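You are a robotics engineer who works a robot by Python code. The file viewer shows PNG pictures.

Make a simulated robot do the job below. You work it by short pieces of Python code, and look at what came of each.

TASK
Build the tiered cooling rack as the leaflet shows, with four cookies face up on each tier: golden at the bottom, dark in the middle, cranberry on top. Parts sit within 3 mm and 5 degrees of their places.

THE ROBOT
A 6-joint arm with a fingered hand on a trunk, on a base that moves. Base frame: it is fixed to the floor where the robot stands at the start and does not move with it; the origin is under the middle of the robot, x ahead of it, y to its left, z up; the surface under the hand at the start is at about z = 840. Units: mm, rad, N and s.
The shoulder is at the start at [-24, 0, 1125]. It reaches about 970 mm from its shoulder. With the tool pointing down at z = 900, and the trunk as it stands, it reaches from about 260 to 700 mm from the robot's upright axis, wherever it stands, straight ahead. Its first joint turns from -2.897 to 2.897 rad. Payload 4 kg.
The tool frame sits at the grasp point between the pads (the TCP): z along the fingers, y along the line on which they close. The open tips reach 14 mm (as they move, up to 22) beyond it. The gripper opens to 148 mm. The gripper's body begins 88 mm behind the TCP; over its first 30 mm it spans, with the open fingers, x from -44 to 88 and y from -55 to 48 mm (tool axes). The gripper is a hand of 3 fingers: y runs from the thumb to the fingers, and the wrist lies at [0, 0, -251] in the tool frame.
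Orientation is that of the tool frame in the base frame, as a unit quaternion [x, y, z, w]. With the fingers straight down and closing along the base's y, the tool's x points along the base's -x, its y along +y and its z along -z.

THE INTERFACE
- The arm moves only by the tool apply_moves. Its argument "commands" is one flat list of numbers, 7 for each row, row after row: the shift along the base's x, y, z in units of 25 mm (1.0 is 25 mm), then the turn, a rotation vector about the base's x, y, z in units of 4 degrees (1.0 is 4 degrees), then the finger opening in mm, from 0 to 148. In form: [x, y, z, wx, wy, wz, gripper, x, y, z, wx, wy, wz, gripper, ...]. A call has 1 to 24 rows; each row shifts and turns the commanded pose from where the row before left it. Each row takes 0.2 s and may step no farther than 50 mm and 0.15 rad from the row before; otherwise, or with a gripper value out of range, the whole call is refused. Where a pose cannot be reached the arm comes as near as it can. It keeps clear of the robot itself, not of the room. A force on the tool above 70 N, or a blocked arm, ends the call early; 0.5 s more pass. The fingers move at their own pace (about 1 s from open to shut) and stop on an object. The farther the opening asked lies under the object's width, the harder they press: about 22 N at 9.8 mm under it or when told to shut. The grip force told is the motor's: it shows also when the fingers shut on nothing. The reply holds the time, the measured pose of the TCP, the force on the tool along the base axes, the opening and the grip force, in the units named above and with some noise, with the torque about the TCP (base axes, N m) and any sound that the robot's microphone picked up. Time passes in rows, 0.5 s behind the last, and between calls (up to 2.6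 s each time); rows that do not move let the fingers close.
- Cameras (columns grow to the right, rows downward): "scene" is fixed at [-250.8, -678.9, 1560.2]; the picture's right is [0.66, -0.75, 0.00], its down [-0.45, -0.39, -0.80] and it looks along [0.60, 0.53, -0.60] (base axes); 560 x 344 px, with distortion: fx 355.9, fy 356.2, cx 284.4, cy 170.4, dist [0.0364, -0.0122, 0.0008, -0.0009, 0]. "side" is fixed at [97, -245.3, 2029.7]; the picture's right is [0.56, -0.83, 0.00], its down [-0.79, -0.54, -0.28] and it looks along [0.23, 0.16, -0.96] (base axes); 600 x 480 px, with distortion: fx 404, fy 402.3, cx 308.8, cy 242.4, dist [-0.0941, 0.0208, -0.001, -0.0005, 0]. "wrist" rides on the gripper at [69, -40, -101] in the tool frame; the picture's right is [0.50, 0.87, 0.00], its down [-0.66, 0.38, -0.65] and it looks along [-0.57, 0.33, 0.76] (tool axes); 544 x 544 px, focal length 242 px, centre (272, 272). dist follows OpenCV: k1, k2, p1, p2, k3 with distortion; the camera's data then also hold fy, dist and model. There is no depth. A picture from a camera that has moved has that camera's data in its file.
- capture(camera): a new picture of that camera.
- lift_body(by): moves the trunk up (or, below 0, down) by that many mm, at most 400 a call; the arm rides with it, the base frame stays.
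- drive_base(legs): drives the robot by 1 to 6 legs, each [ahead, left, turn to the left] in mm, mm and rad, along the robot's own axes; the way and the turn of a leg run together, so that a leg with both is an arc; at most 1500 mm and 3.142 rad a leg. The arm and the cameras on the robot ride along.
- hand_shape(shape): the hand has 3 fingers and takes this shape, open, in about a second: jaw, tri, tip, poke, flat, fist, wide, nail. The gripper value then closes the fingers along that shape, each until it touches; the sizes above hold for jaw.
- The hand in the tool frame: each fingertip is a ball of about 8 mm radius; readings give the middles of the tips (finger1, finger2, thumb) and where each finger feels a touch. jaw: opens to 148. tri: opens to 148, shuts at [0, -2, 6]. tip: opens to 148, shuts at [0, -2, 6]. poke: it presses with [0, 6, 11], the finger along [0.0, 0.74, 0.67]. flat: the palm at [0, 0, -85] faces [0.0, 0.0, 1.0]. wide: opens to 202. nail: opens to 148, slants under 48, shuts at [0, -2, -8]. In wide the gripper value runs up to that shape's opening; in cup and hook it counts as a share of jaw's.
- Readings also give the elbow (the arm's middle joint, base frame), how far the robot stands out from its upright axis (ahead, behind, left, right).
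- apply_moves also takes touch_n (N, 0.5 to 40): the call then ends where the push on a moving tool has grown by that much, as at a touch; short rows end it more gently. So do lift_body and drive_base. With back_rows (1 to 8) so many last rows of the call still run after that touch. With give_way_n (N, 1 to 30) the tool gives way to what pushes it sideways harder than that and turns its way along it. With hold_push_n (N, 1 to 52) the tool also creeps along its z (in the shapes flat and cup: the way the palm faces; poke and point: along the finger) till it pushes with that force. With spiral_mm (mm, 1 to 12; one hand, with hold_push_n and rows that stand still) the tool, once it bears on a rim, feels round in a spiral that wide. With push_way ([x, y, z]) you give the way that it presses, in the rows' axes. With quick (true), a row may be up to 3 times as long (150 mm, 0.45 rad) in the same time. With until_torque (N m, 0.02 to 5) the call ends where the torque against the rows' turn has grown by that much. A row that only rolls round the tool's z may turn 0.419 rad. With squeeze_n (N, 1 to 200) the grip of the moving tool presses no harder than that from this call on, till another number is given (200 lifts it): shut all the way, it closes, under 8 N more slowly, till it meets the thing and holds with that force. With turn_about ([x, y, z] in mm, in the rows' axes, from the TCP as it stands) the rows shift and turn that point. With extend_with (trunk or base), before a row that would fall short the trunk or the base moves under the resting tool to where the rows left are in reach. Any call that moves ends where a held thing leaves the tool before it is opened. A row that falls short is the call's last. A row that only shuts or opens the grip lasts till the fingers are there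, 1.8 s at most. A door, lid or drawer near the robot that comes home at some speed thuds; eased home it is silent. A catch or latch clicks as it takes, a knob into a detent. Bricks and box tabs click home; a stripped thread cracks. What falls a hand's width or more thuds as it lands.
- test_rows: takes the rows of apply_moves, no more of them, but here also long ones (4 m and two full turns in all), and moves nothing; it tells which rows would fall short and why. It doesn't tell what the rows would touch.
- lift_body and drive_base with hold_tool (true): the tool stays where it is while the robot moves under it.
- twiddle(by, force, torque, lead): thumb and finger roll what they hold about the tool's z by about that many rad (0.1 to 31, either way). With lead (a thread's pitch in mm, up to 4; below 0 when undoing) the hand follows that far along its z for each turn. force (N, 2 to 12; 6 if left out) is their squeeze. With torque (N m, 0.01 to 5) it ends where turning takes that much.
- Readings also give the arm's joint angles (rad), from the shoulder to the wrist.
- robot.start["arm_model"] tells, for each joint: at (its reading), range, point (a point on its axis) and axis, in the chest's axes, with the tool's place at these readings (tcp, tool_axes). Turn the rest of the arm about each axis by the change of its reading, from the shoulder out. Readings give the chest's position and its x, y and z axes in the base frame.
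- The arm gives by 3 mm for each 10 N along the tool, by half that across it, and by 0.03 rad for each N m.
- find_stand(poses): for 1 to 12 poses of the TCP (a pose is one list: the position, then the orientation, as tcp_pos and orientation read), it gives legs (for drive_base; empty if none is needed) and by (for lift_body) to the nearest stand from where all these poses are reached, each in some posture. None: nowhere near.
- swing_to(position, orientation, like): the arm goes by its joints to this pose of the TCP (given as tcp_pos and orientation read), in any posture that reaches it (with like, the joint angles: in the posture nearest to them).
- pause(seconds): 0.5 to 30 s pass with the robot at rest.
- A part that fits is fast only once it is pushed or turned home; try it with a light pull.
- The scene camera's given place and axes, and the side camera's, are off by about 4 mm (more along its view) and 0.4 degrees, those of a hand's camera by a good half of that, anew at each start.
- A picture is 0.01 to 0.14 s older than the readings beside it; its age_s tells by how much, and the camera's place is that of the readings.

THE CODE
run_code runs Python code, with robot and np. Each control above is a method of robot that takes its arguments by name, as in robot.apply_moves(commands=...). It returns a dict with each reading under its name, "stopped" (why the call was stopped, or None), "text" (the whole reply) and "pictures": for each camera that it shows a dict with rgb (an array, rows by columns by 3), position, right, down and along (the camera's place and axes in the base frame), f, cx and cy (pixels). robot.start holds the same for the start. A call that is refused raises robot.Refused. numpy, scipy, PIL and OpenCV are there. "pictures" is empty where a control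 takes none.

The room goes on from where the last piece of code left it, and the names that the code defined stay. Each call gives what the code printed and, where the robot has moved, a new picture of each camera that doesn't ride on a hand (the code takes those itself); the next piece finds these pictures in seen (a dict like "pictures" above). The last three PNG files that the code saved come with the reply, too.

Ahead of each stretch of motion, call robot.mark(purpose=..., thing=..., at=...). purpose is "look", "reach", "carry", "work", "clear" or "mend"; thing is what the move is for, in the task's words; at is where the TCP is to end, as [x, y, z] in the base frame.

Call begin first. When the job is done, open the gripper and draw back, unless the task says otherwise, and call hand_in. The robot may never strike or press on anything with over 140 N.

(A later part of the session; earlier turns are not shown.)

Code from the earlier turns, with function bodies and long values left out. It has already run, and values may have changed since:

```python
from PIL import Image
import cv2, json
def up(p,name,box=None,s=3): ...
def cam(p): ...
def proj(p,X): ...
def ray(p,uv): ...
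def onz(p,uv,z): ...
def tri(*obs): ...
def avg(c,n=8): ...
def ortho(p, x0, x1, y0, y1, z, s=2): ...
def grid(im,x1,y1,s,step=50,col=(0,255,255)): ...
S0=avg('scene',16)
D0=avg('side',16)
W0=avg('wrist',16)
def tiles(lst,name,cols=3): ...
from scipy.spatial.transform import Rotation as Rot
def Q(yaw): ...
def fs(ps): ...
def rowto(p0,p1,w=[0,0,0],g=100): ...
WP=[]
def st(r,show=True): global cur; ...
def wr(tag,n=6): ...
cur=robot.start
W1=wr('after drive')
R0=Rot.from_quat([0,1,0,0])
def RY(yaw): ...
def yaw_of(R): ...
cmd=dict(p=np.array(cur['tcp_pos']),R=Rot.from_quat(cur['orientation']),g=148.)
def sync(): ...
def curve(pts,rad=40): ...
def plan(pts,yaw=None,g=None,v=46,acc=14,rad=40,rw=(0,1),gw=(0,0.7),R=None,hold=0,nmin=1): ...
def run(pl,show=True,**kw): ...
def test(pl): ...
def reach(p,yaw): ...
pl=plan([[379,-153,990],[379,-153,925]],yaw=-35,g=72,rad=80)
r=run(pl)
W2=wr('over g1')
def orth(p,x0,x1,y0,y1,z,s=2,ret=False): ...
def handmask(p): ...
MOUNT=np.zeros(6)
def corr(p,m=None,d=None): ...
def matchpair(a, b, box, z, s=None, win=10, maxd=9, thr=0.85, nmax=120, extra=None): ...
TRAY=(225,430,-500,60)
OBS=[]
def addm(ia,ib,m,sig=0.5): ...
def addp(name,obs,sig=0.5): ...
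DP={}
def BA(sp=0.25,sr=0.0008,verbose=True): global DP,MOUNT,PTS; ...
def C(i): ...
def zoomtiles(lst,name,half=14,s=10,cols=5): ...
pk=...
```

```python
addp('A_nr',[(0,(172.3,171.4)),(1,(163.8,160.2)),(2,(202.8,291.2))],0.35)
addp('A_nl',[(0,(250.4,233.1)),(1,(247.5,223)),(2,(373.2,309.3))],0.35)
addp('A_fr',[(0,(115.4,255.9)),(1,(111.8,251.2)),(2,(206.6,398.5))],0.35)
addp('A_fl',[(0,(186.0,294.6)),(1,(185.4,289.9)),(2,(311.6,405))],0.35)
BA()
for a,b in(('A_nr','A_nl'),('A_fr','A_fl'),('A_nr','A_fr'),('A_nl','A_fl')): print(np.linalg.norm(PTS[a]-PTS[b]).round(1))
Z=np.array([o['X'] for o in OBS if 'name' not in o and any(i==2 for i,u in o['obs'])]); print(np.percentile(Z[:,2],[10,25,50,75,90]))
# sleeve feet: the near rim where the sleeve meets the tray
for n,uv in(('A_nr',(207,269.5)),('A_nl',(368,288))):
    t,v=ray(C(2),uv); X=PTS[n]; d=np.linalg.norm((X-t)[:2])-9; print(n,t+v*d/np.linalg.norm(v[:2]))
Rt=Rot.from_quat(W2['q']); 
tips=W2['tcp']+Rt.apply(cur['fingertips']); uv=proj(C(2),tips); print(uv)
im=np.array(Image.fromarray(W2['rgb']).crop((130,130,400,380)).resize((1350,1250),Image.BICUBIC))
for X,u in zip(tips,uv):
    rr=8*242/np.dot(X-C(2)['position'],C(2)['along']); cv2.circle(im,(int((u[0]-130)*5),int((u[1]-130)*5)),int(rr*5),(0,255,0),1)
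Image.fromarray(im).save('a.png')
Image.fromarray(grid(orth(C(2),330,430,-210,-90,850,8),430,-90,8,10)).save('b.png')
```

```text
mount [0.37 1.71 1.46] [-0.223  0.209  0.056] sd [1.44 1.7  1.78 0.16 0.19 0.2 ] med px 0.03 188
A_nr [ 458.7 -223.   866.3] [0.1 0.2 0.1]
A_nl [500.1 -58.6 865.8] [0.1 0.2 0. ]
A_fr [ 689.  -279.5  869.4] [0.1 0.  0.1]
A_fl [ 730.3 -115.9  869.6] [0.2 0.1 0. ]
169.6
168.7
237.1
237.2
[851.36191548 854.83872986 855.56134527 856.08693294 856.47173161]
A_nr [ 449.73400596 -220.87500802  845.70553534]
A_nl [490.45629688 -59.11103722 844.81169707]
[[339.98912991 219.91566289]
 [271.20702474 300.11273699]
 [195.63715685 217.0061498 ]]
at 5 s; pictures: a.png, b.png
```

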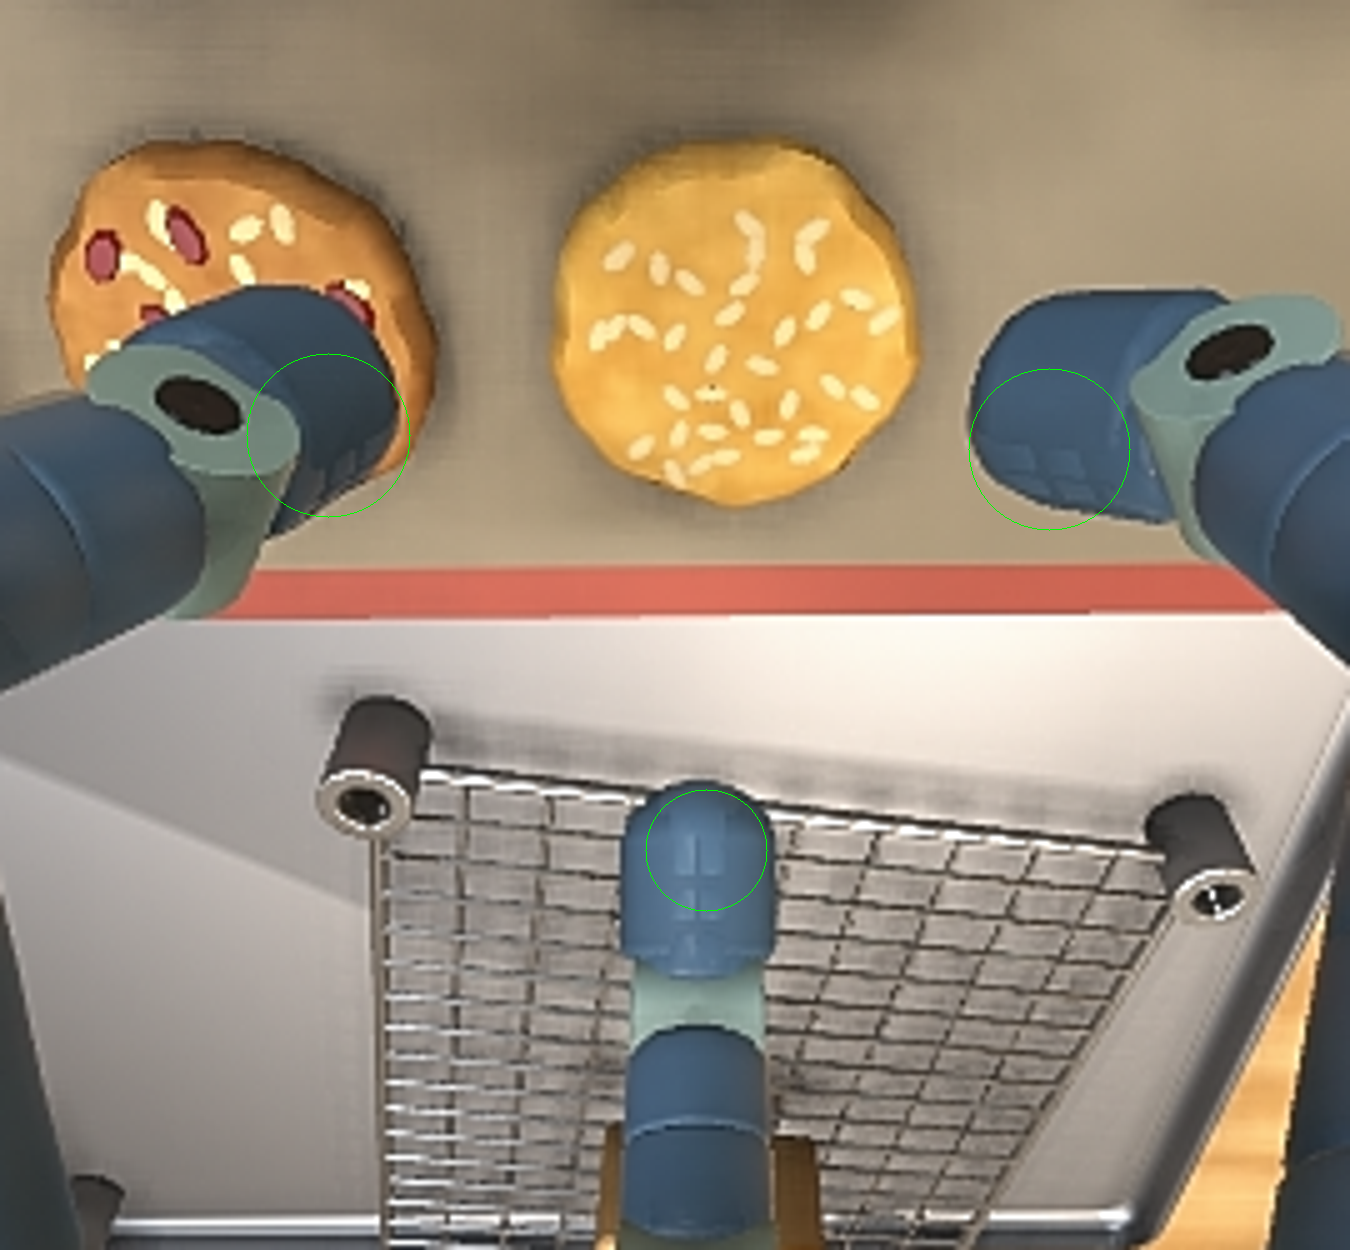

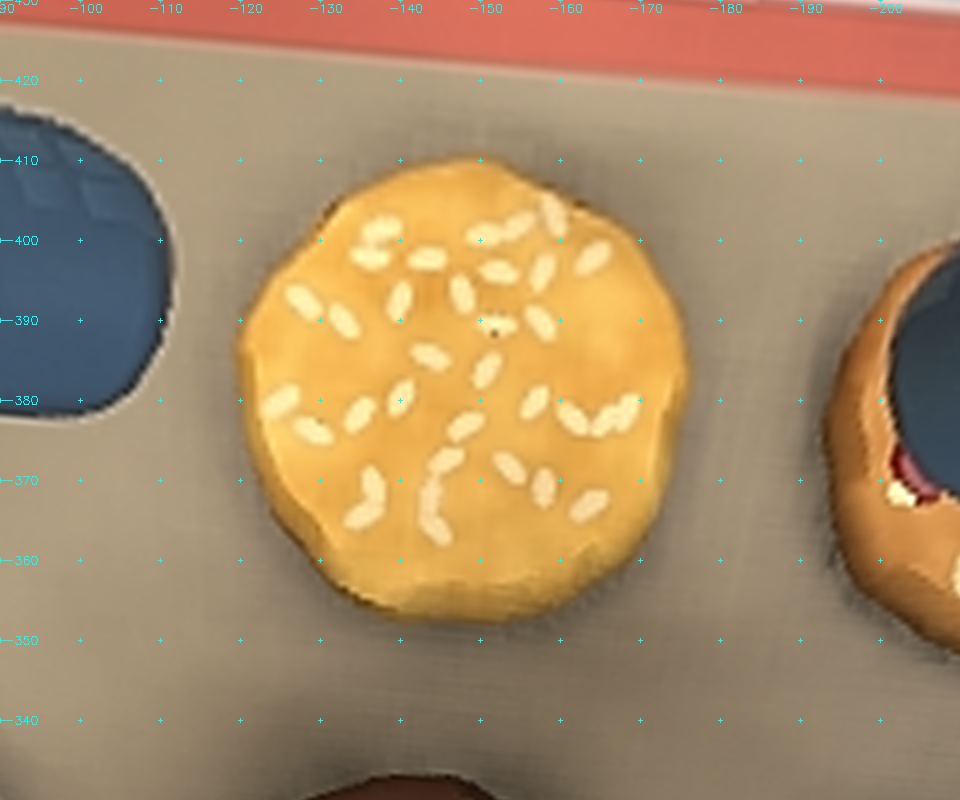

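```python
robot.mark(purpose='reach',thing='golden cookie',at=[380.5,-148,858])
run(plan([[380.5,-148,895],[380.5,-148,870]],rad=15))
def creep(dz,step=1.5,tn=2.5,**kw):
    n=int(np.ceil(abs(dz)/step)); rows=[[0,0,dz/n/25,0,0,0,cmd['g']]]*n
    return run((rows,cmd['p']+[0,0,dz],cmd['R'],cmd['g']),touch_n=tn,**kw)
r=creep(-20); print(r['text'])
W=wr('at g1'); up(W,'w.png',s=2)
```

```text
t 6.7 p [381.9, -148.4, 870.0] ypr [-3.466e+01  1.100e-01 -3.000e-02] F [0.5, 0.3, -0.6] T [-0.02, 0.02, 0.02] w 72.1 g 0.0 stop None
t 8.9 p [381.2, -146.5, 859.7] ypr [-34.8    0.14   0.08] F [-0.1, 0.1, 1.7] T [-0.02, -0.02, 0.0] w 72.3 g 0.1 stop stopped in row 9: the force on the tool changed by as much as was asked; the commanded pose now lies on the row's line, as far along as the tool got
time_s: 8.9
tcp_pos: [381.2, -146.5, 859.7]
orientation: [0.299, 0.954, 0.001, -0.001]
contact_force: [-0.1, 0.1, 1.7]
wrist_torque: [-0.02, -0.02, 0.0]
width: 72.3
gripper_force: 0.1
shape: jaw
fingertips: [[38.5, 21.6, 6.7], [-37.8, 22.0, 6.7], [-0.3, -44.5, 6.4]]
touch: [-, [-39.2, 20.6, 15.6], -]
joint angles: [0.405, 0.494, 0.0, 2.094, 0.127, 0.436, -1.518]
elbow: [225.9, -60.2, 1410.6]
joints allow a turn about the tool's z of: [4.538, -1.396]
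trunk travel left (down, up): [-275.0, 42.0]
robot x, y, heading: [18.9, 28.3, -0.035]
stands out: [444.0, 278.0, 353.0, 260.0]
chest position: [-34.1, 36.2, 1129.8]
chest axes: [[0.9905, -0.0365, -0.1322], [0.0368, 0.9993, 0.0], [0.1321, -0.0049, 0.9912]]
stops so far: 1
stopped in row 9: the force on the tool changed by as much as was asked; the commanded pose now lies on the row's line, as far along as the tool got
at 9 s; pictures: scene, side, w.png
```

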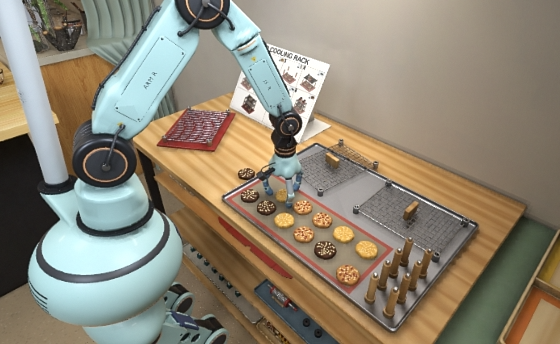

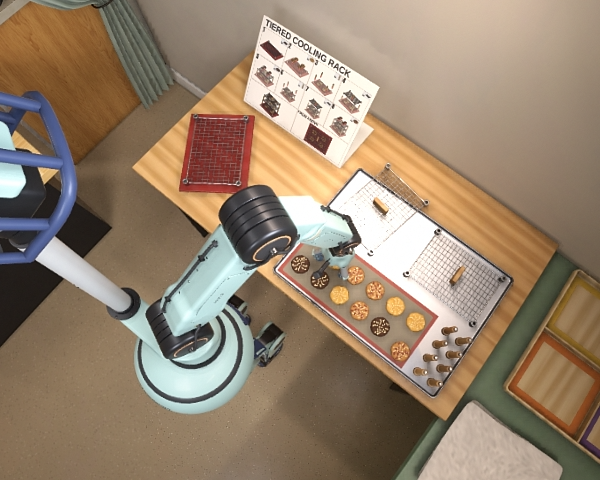

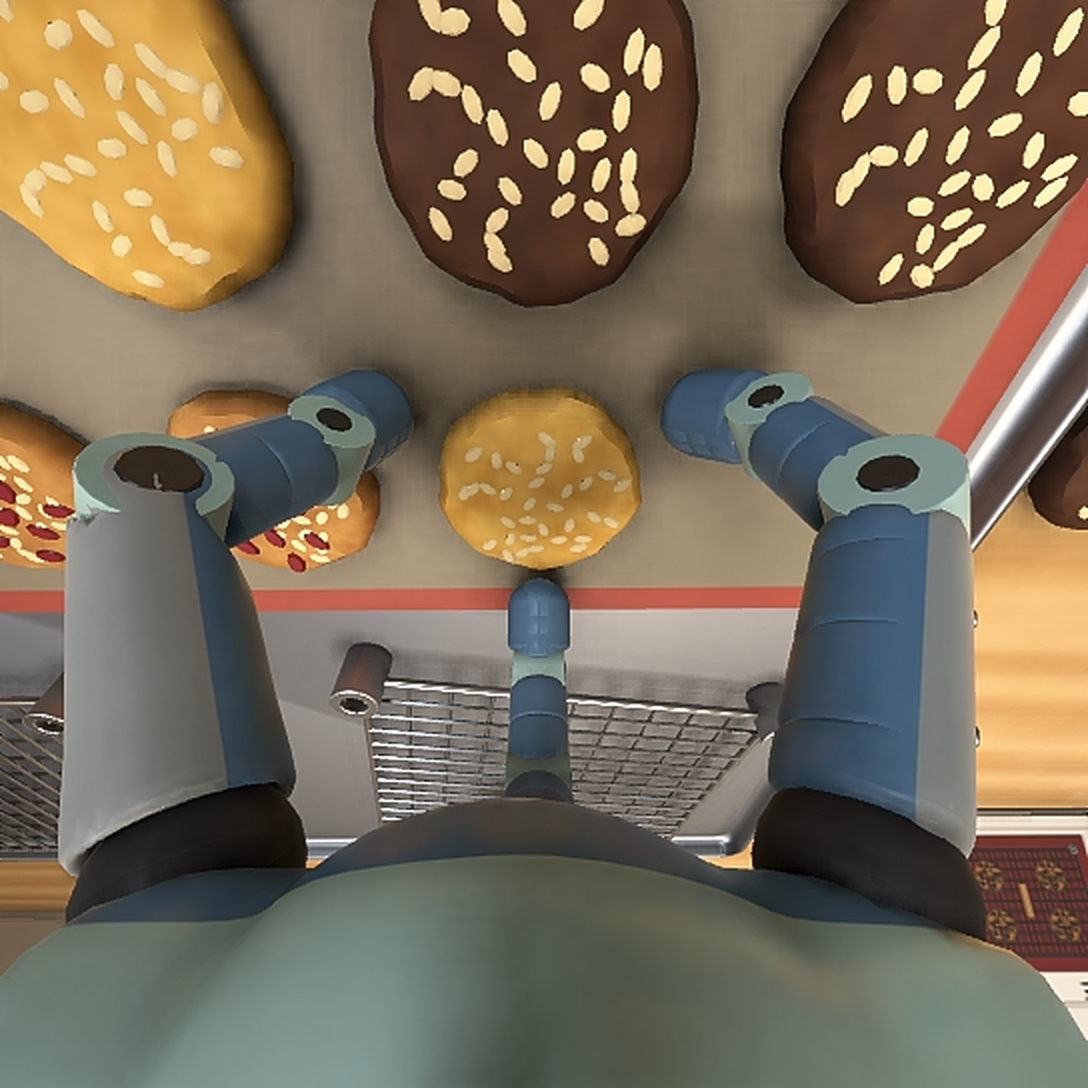

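```python
def hold(g,n=2,dz=0,**kw):
    rows=[[0,0,dz/25,0,0,0,g]]+[[0]*6+[g]]*(n-1)
    return run((rows,cmd['p']+[0,0,dz],cmd['R'],g),**kw)
r=hold(40,2,dz=0.4,squeeze_n=6); print(r['fingertips'],r.get('touch'))
W=wr('g1 gripped'); up(W,'w.png',s=2)
up(np.rot90(WP[3]['rgb'][400:500,470:544],2).copy(),'a.png',None,10)
```

```text
t 10.1 p [381.1, -146.5, 859.5] ypr [-3.48e+01  1.10e-01 -3.00e-02] F [-0.2, 0.1, 0.0] T [-0.02, 0.0, 0.0] w 52.0 g 6.2 stop None
['touch: [[23.9, 12.9, 5.5], [-25.0, 14.3, 6.0], [0.5, -27.2, 5.4]]']
[[29.7, 16.7, 6.6], [-30.0, 17.3, 5.9], [-0.2, -33.8, 5.9]] [[23.9, 12.9, 5.5], [-25.0, 14.3, 6.0], [0.5, -27.2, 5.4]]
at 10 s; pictures: scene, side, w.png, a.png
```

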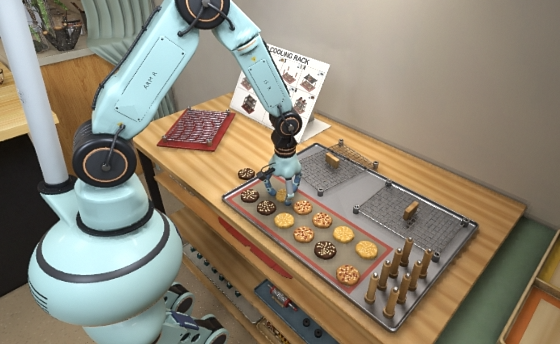

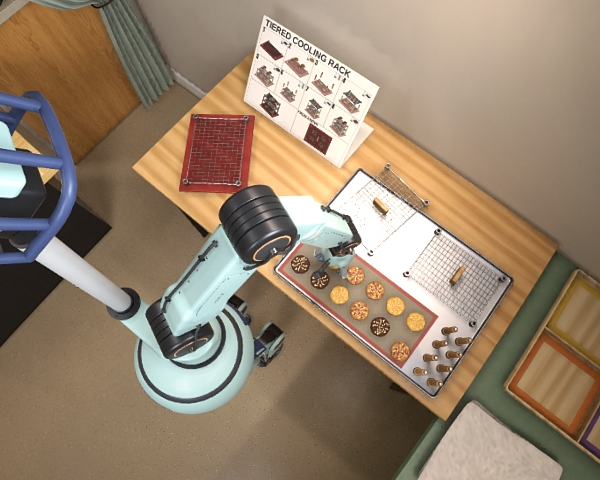

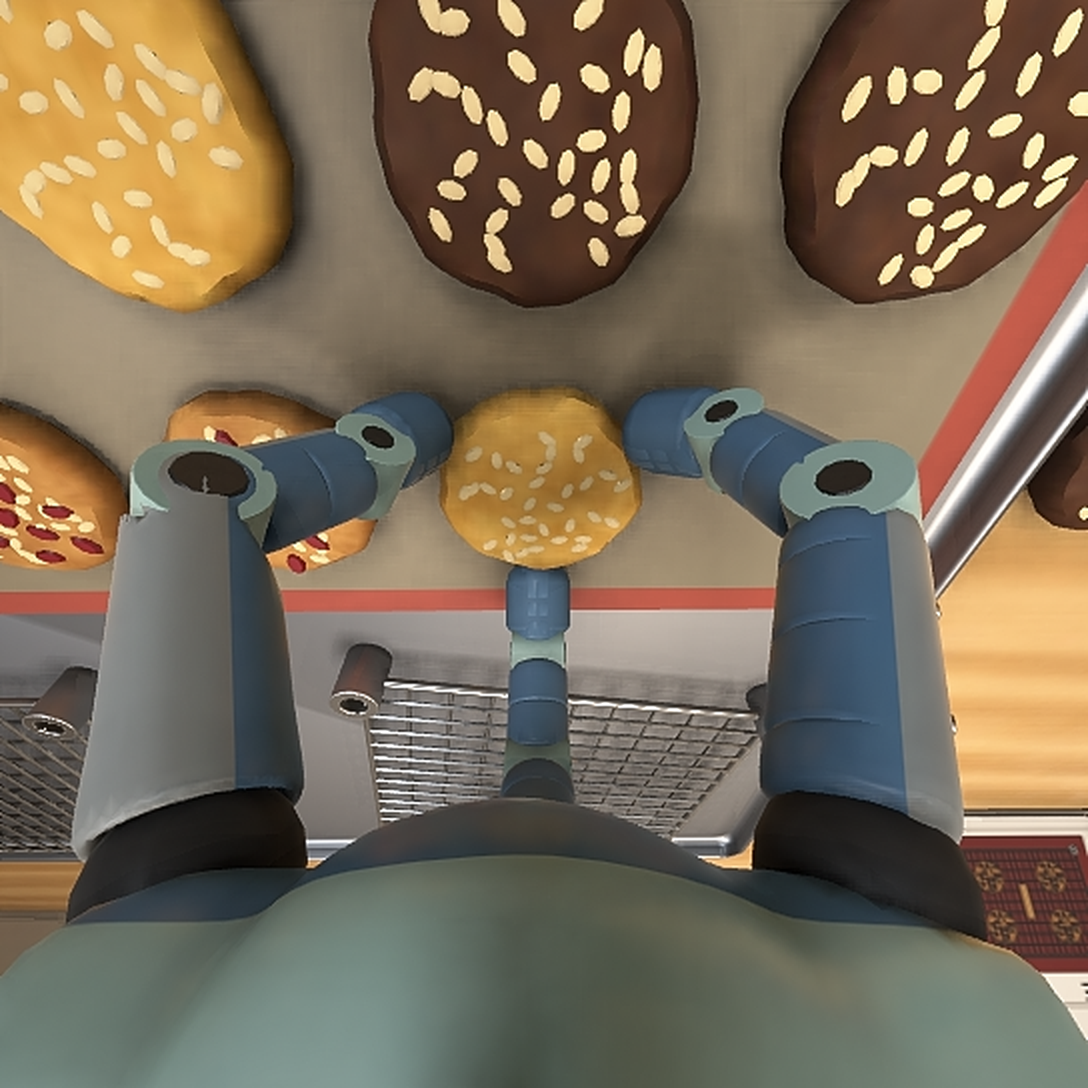

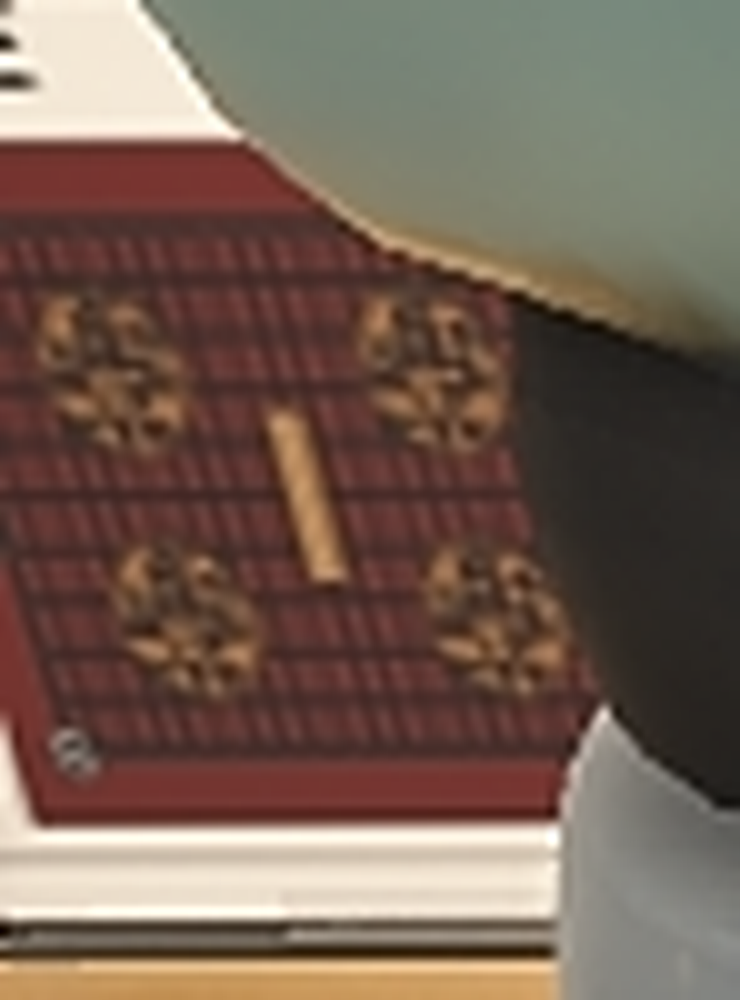

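```python
WP.pop()
robot.mark(purpose='carry',thing='golden cookie',at=[441,304,876])
pl=plan([[381,-146,925],[425,150,950],[441,304,935]],yaw=1,rad=[45,120],rw=(0.1,1),hold=1); test(pl); r=run(pl)
W=wr('over rack P4'); W['held']=62; up(W,'w.png',s=2)
```

```text
15 rows: every row is in reach
t 13.4 p [440.7, 304.3, 935.5] ypr [ 0.69 -0.23  0.11] F [-1.2, 0.8, -0.3] T [-0.02, -0.01, -0.03] w 52.5 g 6.5 stop None
['touch: [[23.1, 13.4, 6.1], [-25.5, 12.8, 5.7], [-0.6, -26.7, 6.4]]']
at 13 s; pictures: scene, side, w.png
```

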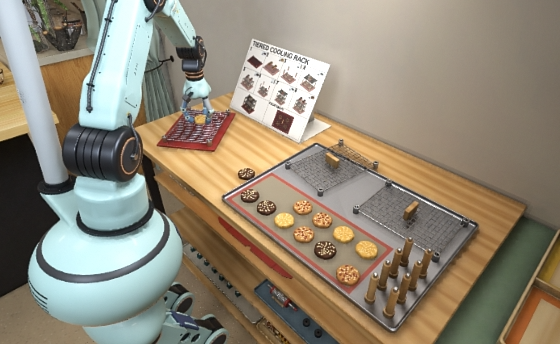

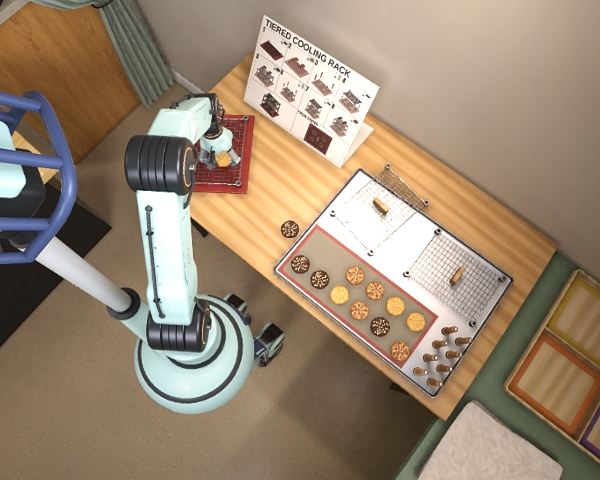

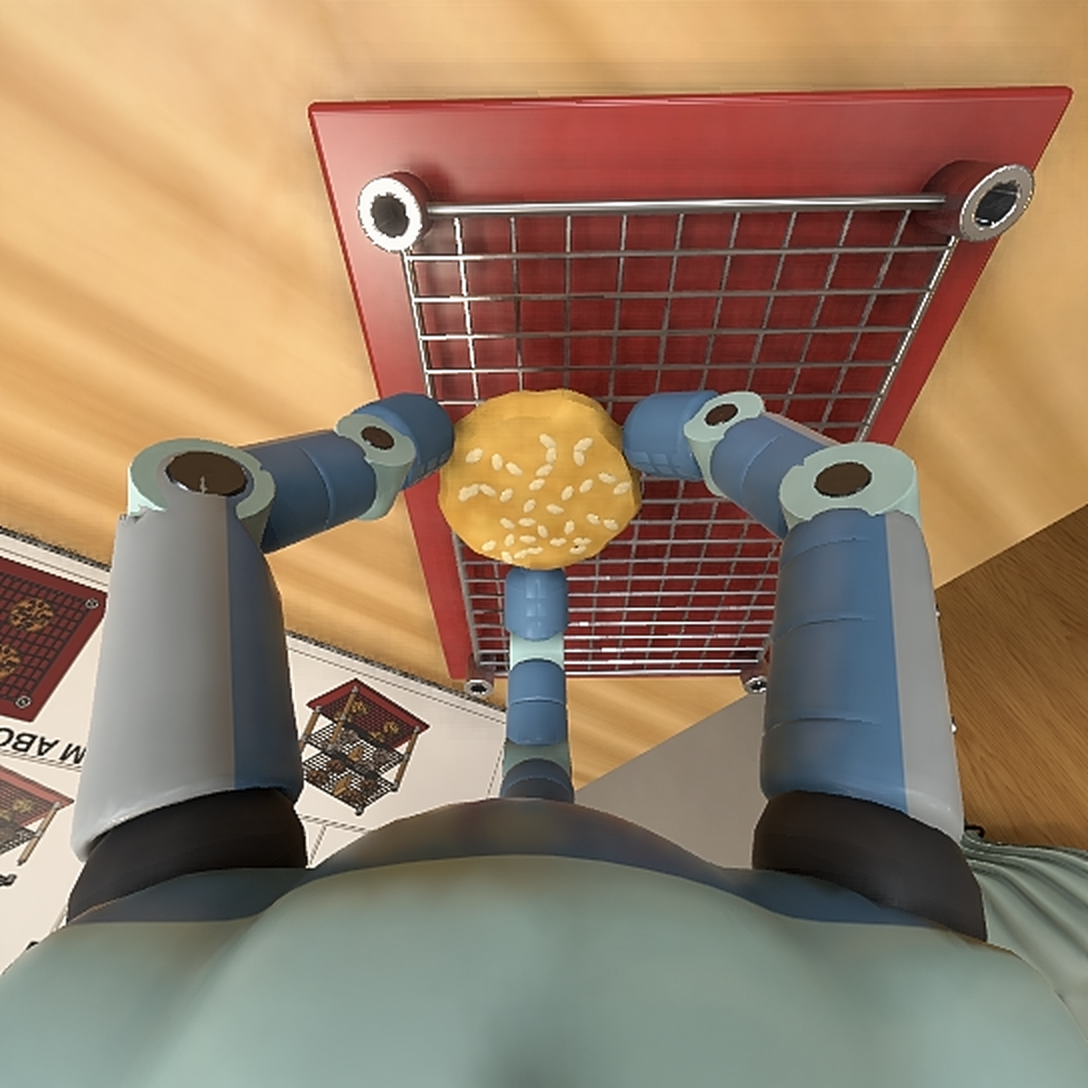

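```python
W4=WP[4]
up(np.rot90(W4['rgb'][330:415,140:225],2).copy(),'b.png',None,11)
zoomtiles([(W4,(195.5,106.5)),(W4,(498,101)),(W4,(239,343.7)),(W4,(378.5,343)),(WP[0],(392.8,263.5)),(WP[0],(367.3,329.8)),(WP[1],(397,250.5)),(WP[1],(372.5,322.5))],'a.png',half=22,s=8,cols=4)
up(W4,'c.png',(0,255,70,385),9)
```

```text
at 13 s; pictures: b.png, a.png, c.png
```

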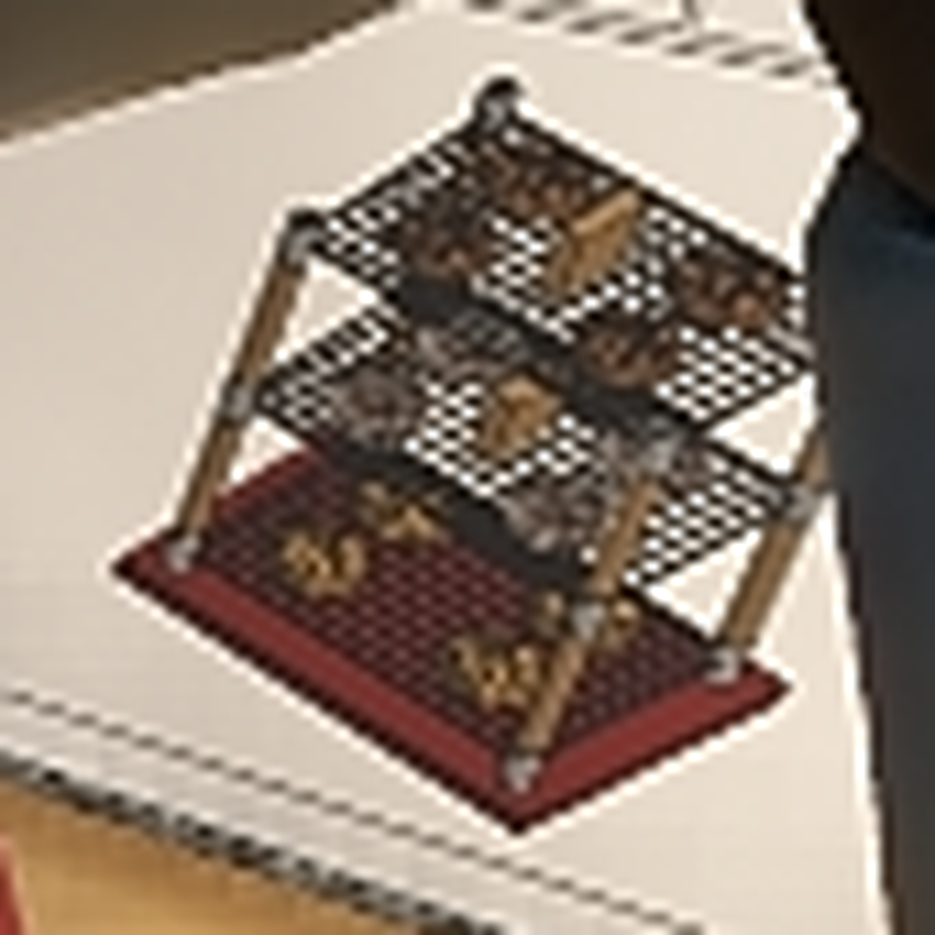

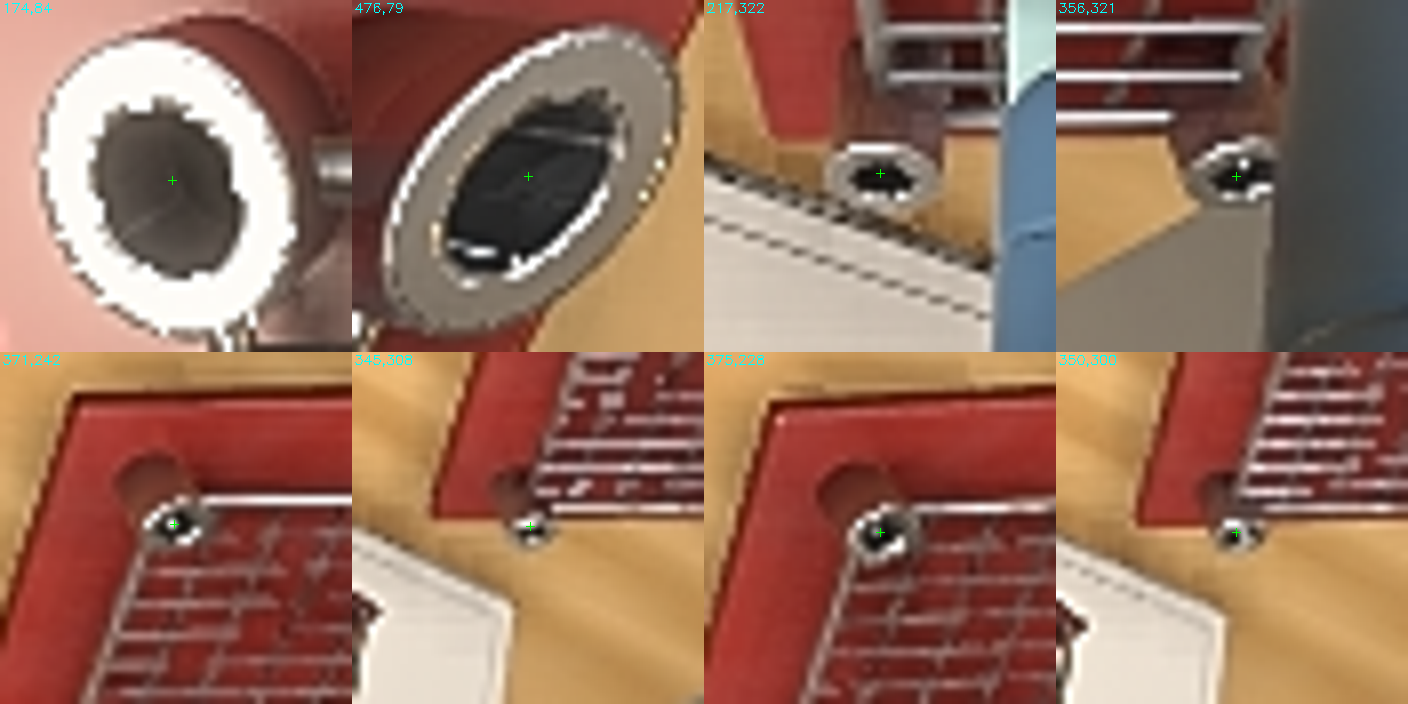

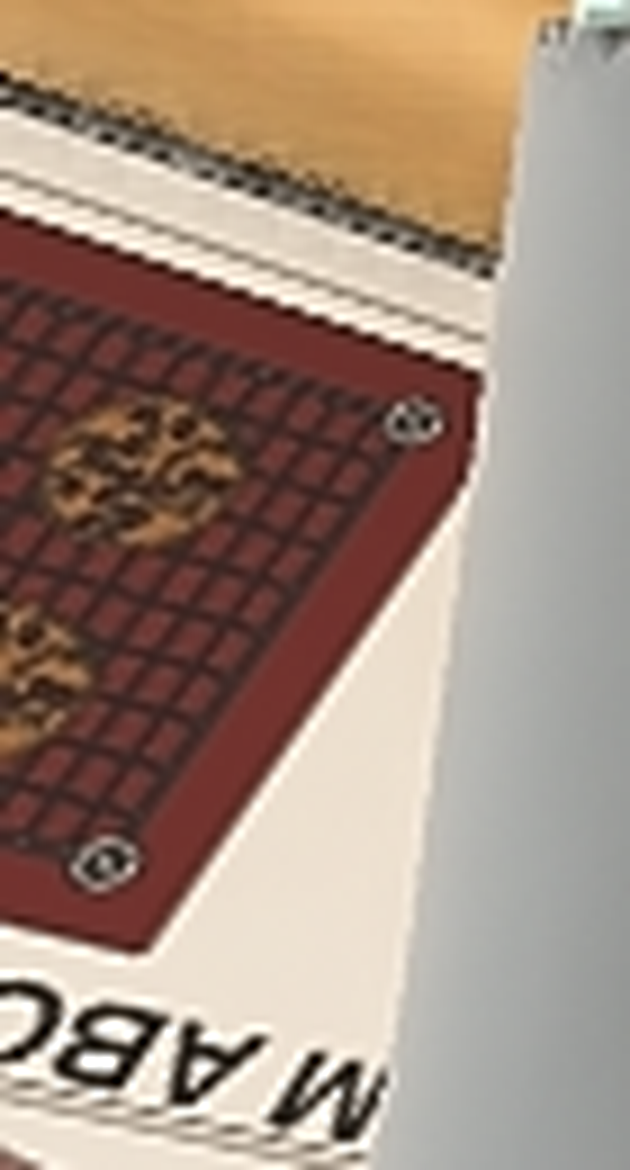

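```python
addp('B_nr',[(4,(195.0,107.4)),(0,(392.8,263.5)),(1,(397.2,250.6))],0.35)
addp('B_fr',[(4,(239.3,344.1)),(0,(367.3,330.0)),(1,(372.7,322.7))],0.35)
addp('matNR',[(4,(154.2,52)),(0,(379.6,246.6)),(1,(382.8,233.6))],0.6)
addp('A_nr',[(3,(177,352))])
addm(2,3,matchpair(WP[2],WP[3],TRAY,855.5,s=3,win=5,maxd=4))
addm(0,3,matchpair(WP[0],WP[3],TRAY,855.5)); 
BA()
zb=(PTS['B_nr'][2]+PTS['B_fr'][2])/2
Bc=np.array([onz(C(4),u,zb) for u in((195.0,107.4),(498.5,101.3),(239.3,344.1),(378.7,343))]); print(Bc.round(1))
print([np.linalg.norm(Bc[a]-Bc[b]).round(1) for a,b in((0,1),(2,3),(0,2),(1,3))])
# leaflet plane from corner points
L1=tri((C(0),(380-790/6,440-930/6)),(D0,(230+660/6,1008/6)),(S0,(120+540/3,20+368/3)))
print(L1)
print(tri((D0,(230+898/6,524/6)),(S0,(120+632/3,20+135/3))))
print('topview corner',tri((C(3),(544-73/10,500-752/10)),(C(4),(412/9,255+423/9))))
up(np.rot90(WP[1]['rgb'][285:335,258:308],2).copy(),'a.png',None,16)
```

```text
mount [0.47 1.85 1.57] [-0.223  0.164  0.135] sd [1.28 1.49 1.64 0.12 0.09 0.13] med px 0.03 271
A_nr [ 459.4 -223.4  865.1] [0.2 0.2 0.3 0.1]
A_nl [500.4 -58.6 865.6] [0.2 0.2 0. ]
A_fr [ 689.2 -279.9  869. ] [0.1 0.  0.1]
A_fl [ 730.7 -116.2  869.3] [0.2 0.1 0. ]
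B_nr [411.7 238.5 872.4] [0.  0.2 0.1]
B_fr [615.7 363.8 872.9] [0.  0.2 0.2]
matNR [404.5 204.4 843.7] [0.1 0.1 0.4]
[[411.6 238.6 872.6]
 [322.9 382.9 872.6]
 [616.1 364.  872.6]
 [528.7 509.  872.6]]
[np.float64(169.4), np.float64(169.4), np.float64(239.9), np.float64(241.4)]
(array([640.84809669,   8.82173345, 852.75804442]), [3.3, 6.5, 9.2])
(array([7.89109127e+02, 1.45265390e-02, 1.10822952e+03]), [8.3, 8.3])
topview corner (array([665.63203847, 155.95011085, 861.19061502]), [0.9, 0.9])
at 13 s; pictures: a.png
```

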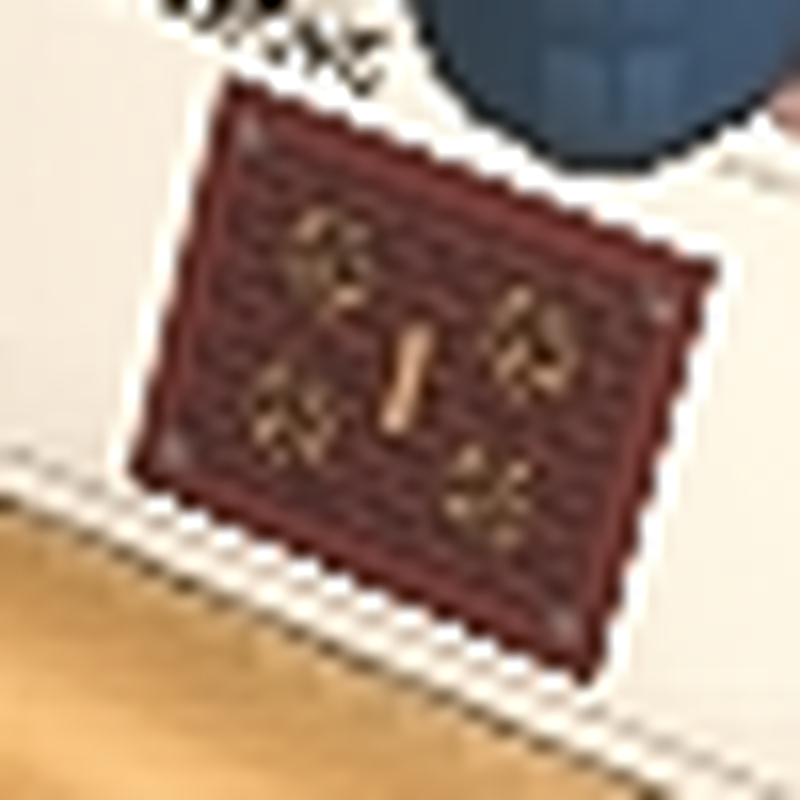

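```python
w1=lambda x,y:(308-x/16,335-y/16)
addp('L_BL',[(1,w1(175,450)),(3,(544-73/10,500-752/10)),(4,(412/9,255+423/9))],0.4)
addp('L_TL',[(1,w1(245,135)),(4,(103/9,255+862/9))],0.4)
addp('L_c',[(1,w1(407,378)),(3,(544-307/10,500-495/10))],0.4)
BA()
a,b,c=PTS['L_BL'],PTS['L_TL'],PTS['L_c']; m=(a+b)/2; eu=(c-m)/119.5; ev=(b-a)/169.5
print(np.linalg.norm(eu),np.linalg.norm(ev),np.degrees(np.arccos(eu@ev/np.linalg.norm(eu)/np.linalg.norm(ev))))
s=3; U,V=np.meshgrid(np.arange(-150,150,1/s),np.arange(110,-110,-1/s)); P3=c+U[...,None]*eu+V[...,None]*ev
ims=[]
for i in(3,4,1,2):
    uv=(proj(C(i),P3)-.5).astype(np.float32); im=cv2.remap(WP[i]['rgb'],uv[...,0],uv[...,1],cv2.INTER_CUBIC)
    for su in(-1,1):
        for sv in(-1,1):
            cv2.circle(im,(int((150+su*60)*s),int((110+sv*42)*s)),int(27.5*s),(0,255,0),1); cv2.circle(im,(int((150+su*119.5)*s),int((110+sv*84.75)*s)),int(9*s),(0,255,0),1)
    ims.append(im)
Image.fromarray(np.vstack([np.hstack(ims[:2]),np.hstack(ims[2:])])).save('a.png')
```

```text
mount [0.92 2.57 2.18] [-0.201  0.08   0.036] sd [1.12 1.45 1.61 0.11 0.08 0.1 ] med px 0.03 274
A_nr [ 460.5 -223.3  865.1] [0.2 0.2 0.3 0.1]
A_nl [501.5 -58.3 865.2] [0.2 0.1 0. ]
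A_fr [ 691.  -280.   868.8] [0.1 0.  0.1]
A_fl [ 732.6 -116.   868.6] [0.2 0.1 0. ]
B_nr [412.7 238.8 871.5] [0.  0.1 0.2]
B_fr [617.  364.5 872.4] [0.2 0.3 0.3]
matNR [405.4 204.6 843.1] [0.1 0.2 0.4]
L_BL [667.2 156.4 860.6] [0.2 0.2 0.2]
L_TL [692.  154.5 906.6] [0.3 0.1]
L_c [677.6 118.  883.7] [0. 0.]
0.31353449198039035 0.30864607783166953 89.27449156504204
at 13 s; pictures: a.png
```

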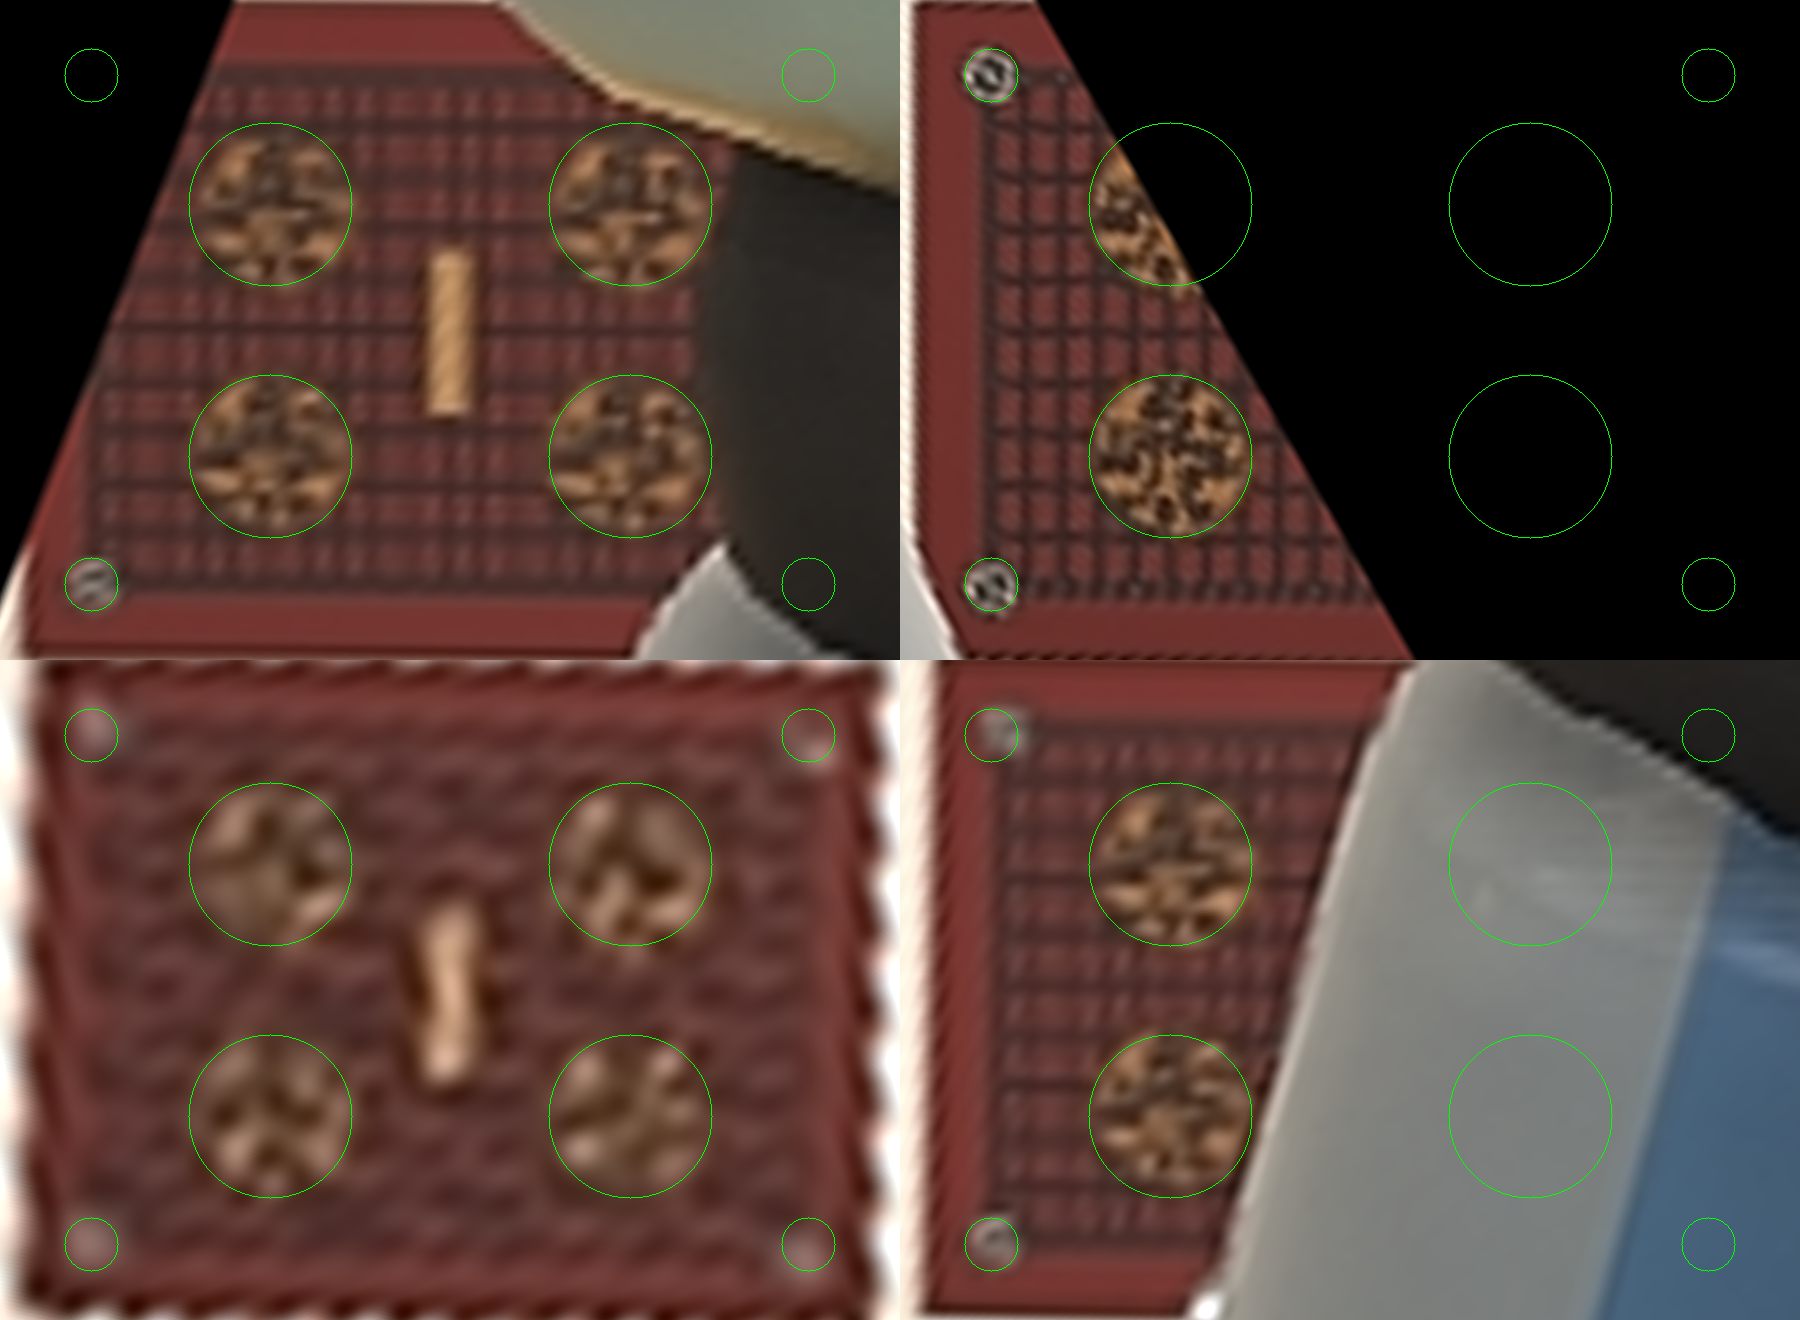

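```python
def rectfit(P):
    # order nr,nl,fr,fl
    c=P.mean(0); u=(P[2]+P[3]-P[0]-P[1])[:2]/2; v=(P[1]+P[3]-P[0]-P[2])[:2]/2
    a=(np.arctan2(u[1],u[0])*2+(np.arctan2(v[1],v[0])-np.pi/2))/3
    return c,np.degrees(a),np.linalg.norm(u),np.linalg.norm(v)
Bc=np.array([onz(C(4),u,872.0) for u in((195.0,107.4),(498.5,101.3),(239.3,344.1),(378.7,343))]); RC,RA,l,w_=rectfit(Bc); print(Bc.round(1),RC,RA,l,w_)
def rk(u,v,c=None,a=None):
    c=RC if c is None else c; a=np.radians(RA if a is None else a); return np.array([c[0]+u*np.cos(a)-v*np.sin(a),c[1]+u*np.sin(a)+v*np.cos(a)])
def cookie(p,xy,z,kind,name=None):
    s=4; im,uv,P3=orth(p,xy[0]-42,xy[0]+42,xy[1]-42,xy[1]+42,z,s,True); a=im.astype(float)+1; r,g,b=a[...,0],a[...,1],a[...,2]
    if kind=='g': m=(r/b>1.9)&(g/r>0.55)&(g/b>1.45)
    elif kind=='c': m=(r/b>1.8)&(g/b>1.25)
    else: m=(r/g>1.22)&(r<135)&(r/g<1.95)&(r>b)
    m=cv2.morphologyEx(m.astype(np.uint8),cv2.MORPH_OPEN,np.ones((5,5),np.uint8))
    c=np.array([168.,168.]); 
    for it in range(3):
        mm=np.zeros_like(m); cv2.circle(mm,tuple(int(x) for x in c),int((36,33,31.5)[it]*s),1,-1); mm&=m
        n,lab,stt,_=cv2.connectedComponentsWithStats(mm); k=1+np.argmax(stt[1:,4]); pts=np.argwhere(lab==k)[:,::-1].astype(np.int32)
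        h=cv2.convexHull(pts); M=cv2.moments(h); c=np.array([M['m10'],M['m01']])/M['m00']
    X=np.array([xy[0]+42-c[1]/s,xy[1]+42-c[0]/s]); d=2*np.sqrt(M['m00']/np.pi)/s
    im=im.copy(); cv2.polylines(im,[h],True,(0,255,0),1); cv2.drawMarker(im,(168,168),(0,255,255),cv2.MARKER_CROSS,10,1)
    if name: Image.fromarray(im).save(name)
    return X,d,im
X,d,im=cookie(C(4),W4['tcp'][:2],W4['tcp'][2]-9.5,'g','a.png'); off=X-W4['tcp'][:2]; print('held offset',off,d)
X3,d,im=cookie(C(3),WP[3]['tcp'][:2],850,'g'); print('at pick',X3-WP[3]['tcp'][:2],d)
print(rk(-60,-42))
im=orth(C(4),300,560,200,480,862,4); 
for u,v in((-60,-42),(-60,42)):
    q=rk(u,v); cv2.circle(im,(int((480-q[1])*4),int((560-q[0])*4)),110,(0,255,0),1)
for u,v in((-120,-85),(-120,85)):
    q=rk(u,v); cv2.circle(im,(int((480-q[1])*4),int((560-q[0])*4)),36,(0,255,0),1)
Image.fromarray(im).save('b.png')
```

```text
[[412.6 238.9 872. ]
 [323.4 383.6 872. ]
 [617.9 365.  872. ]
 [529.6 510.  872. ]] [470.86502799 374.35224851 872.        ] 31.518548721042052 241.34001860212112 169.84149893590714
held offset [-0.3406022   0.03188513] 57.72923626385954
at pick [ 0.80374372 -1.31607144] 58.58783531074245
[441.67330176 307.18199379]
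at 13 s; pictures: a.png, b.png
```

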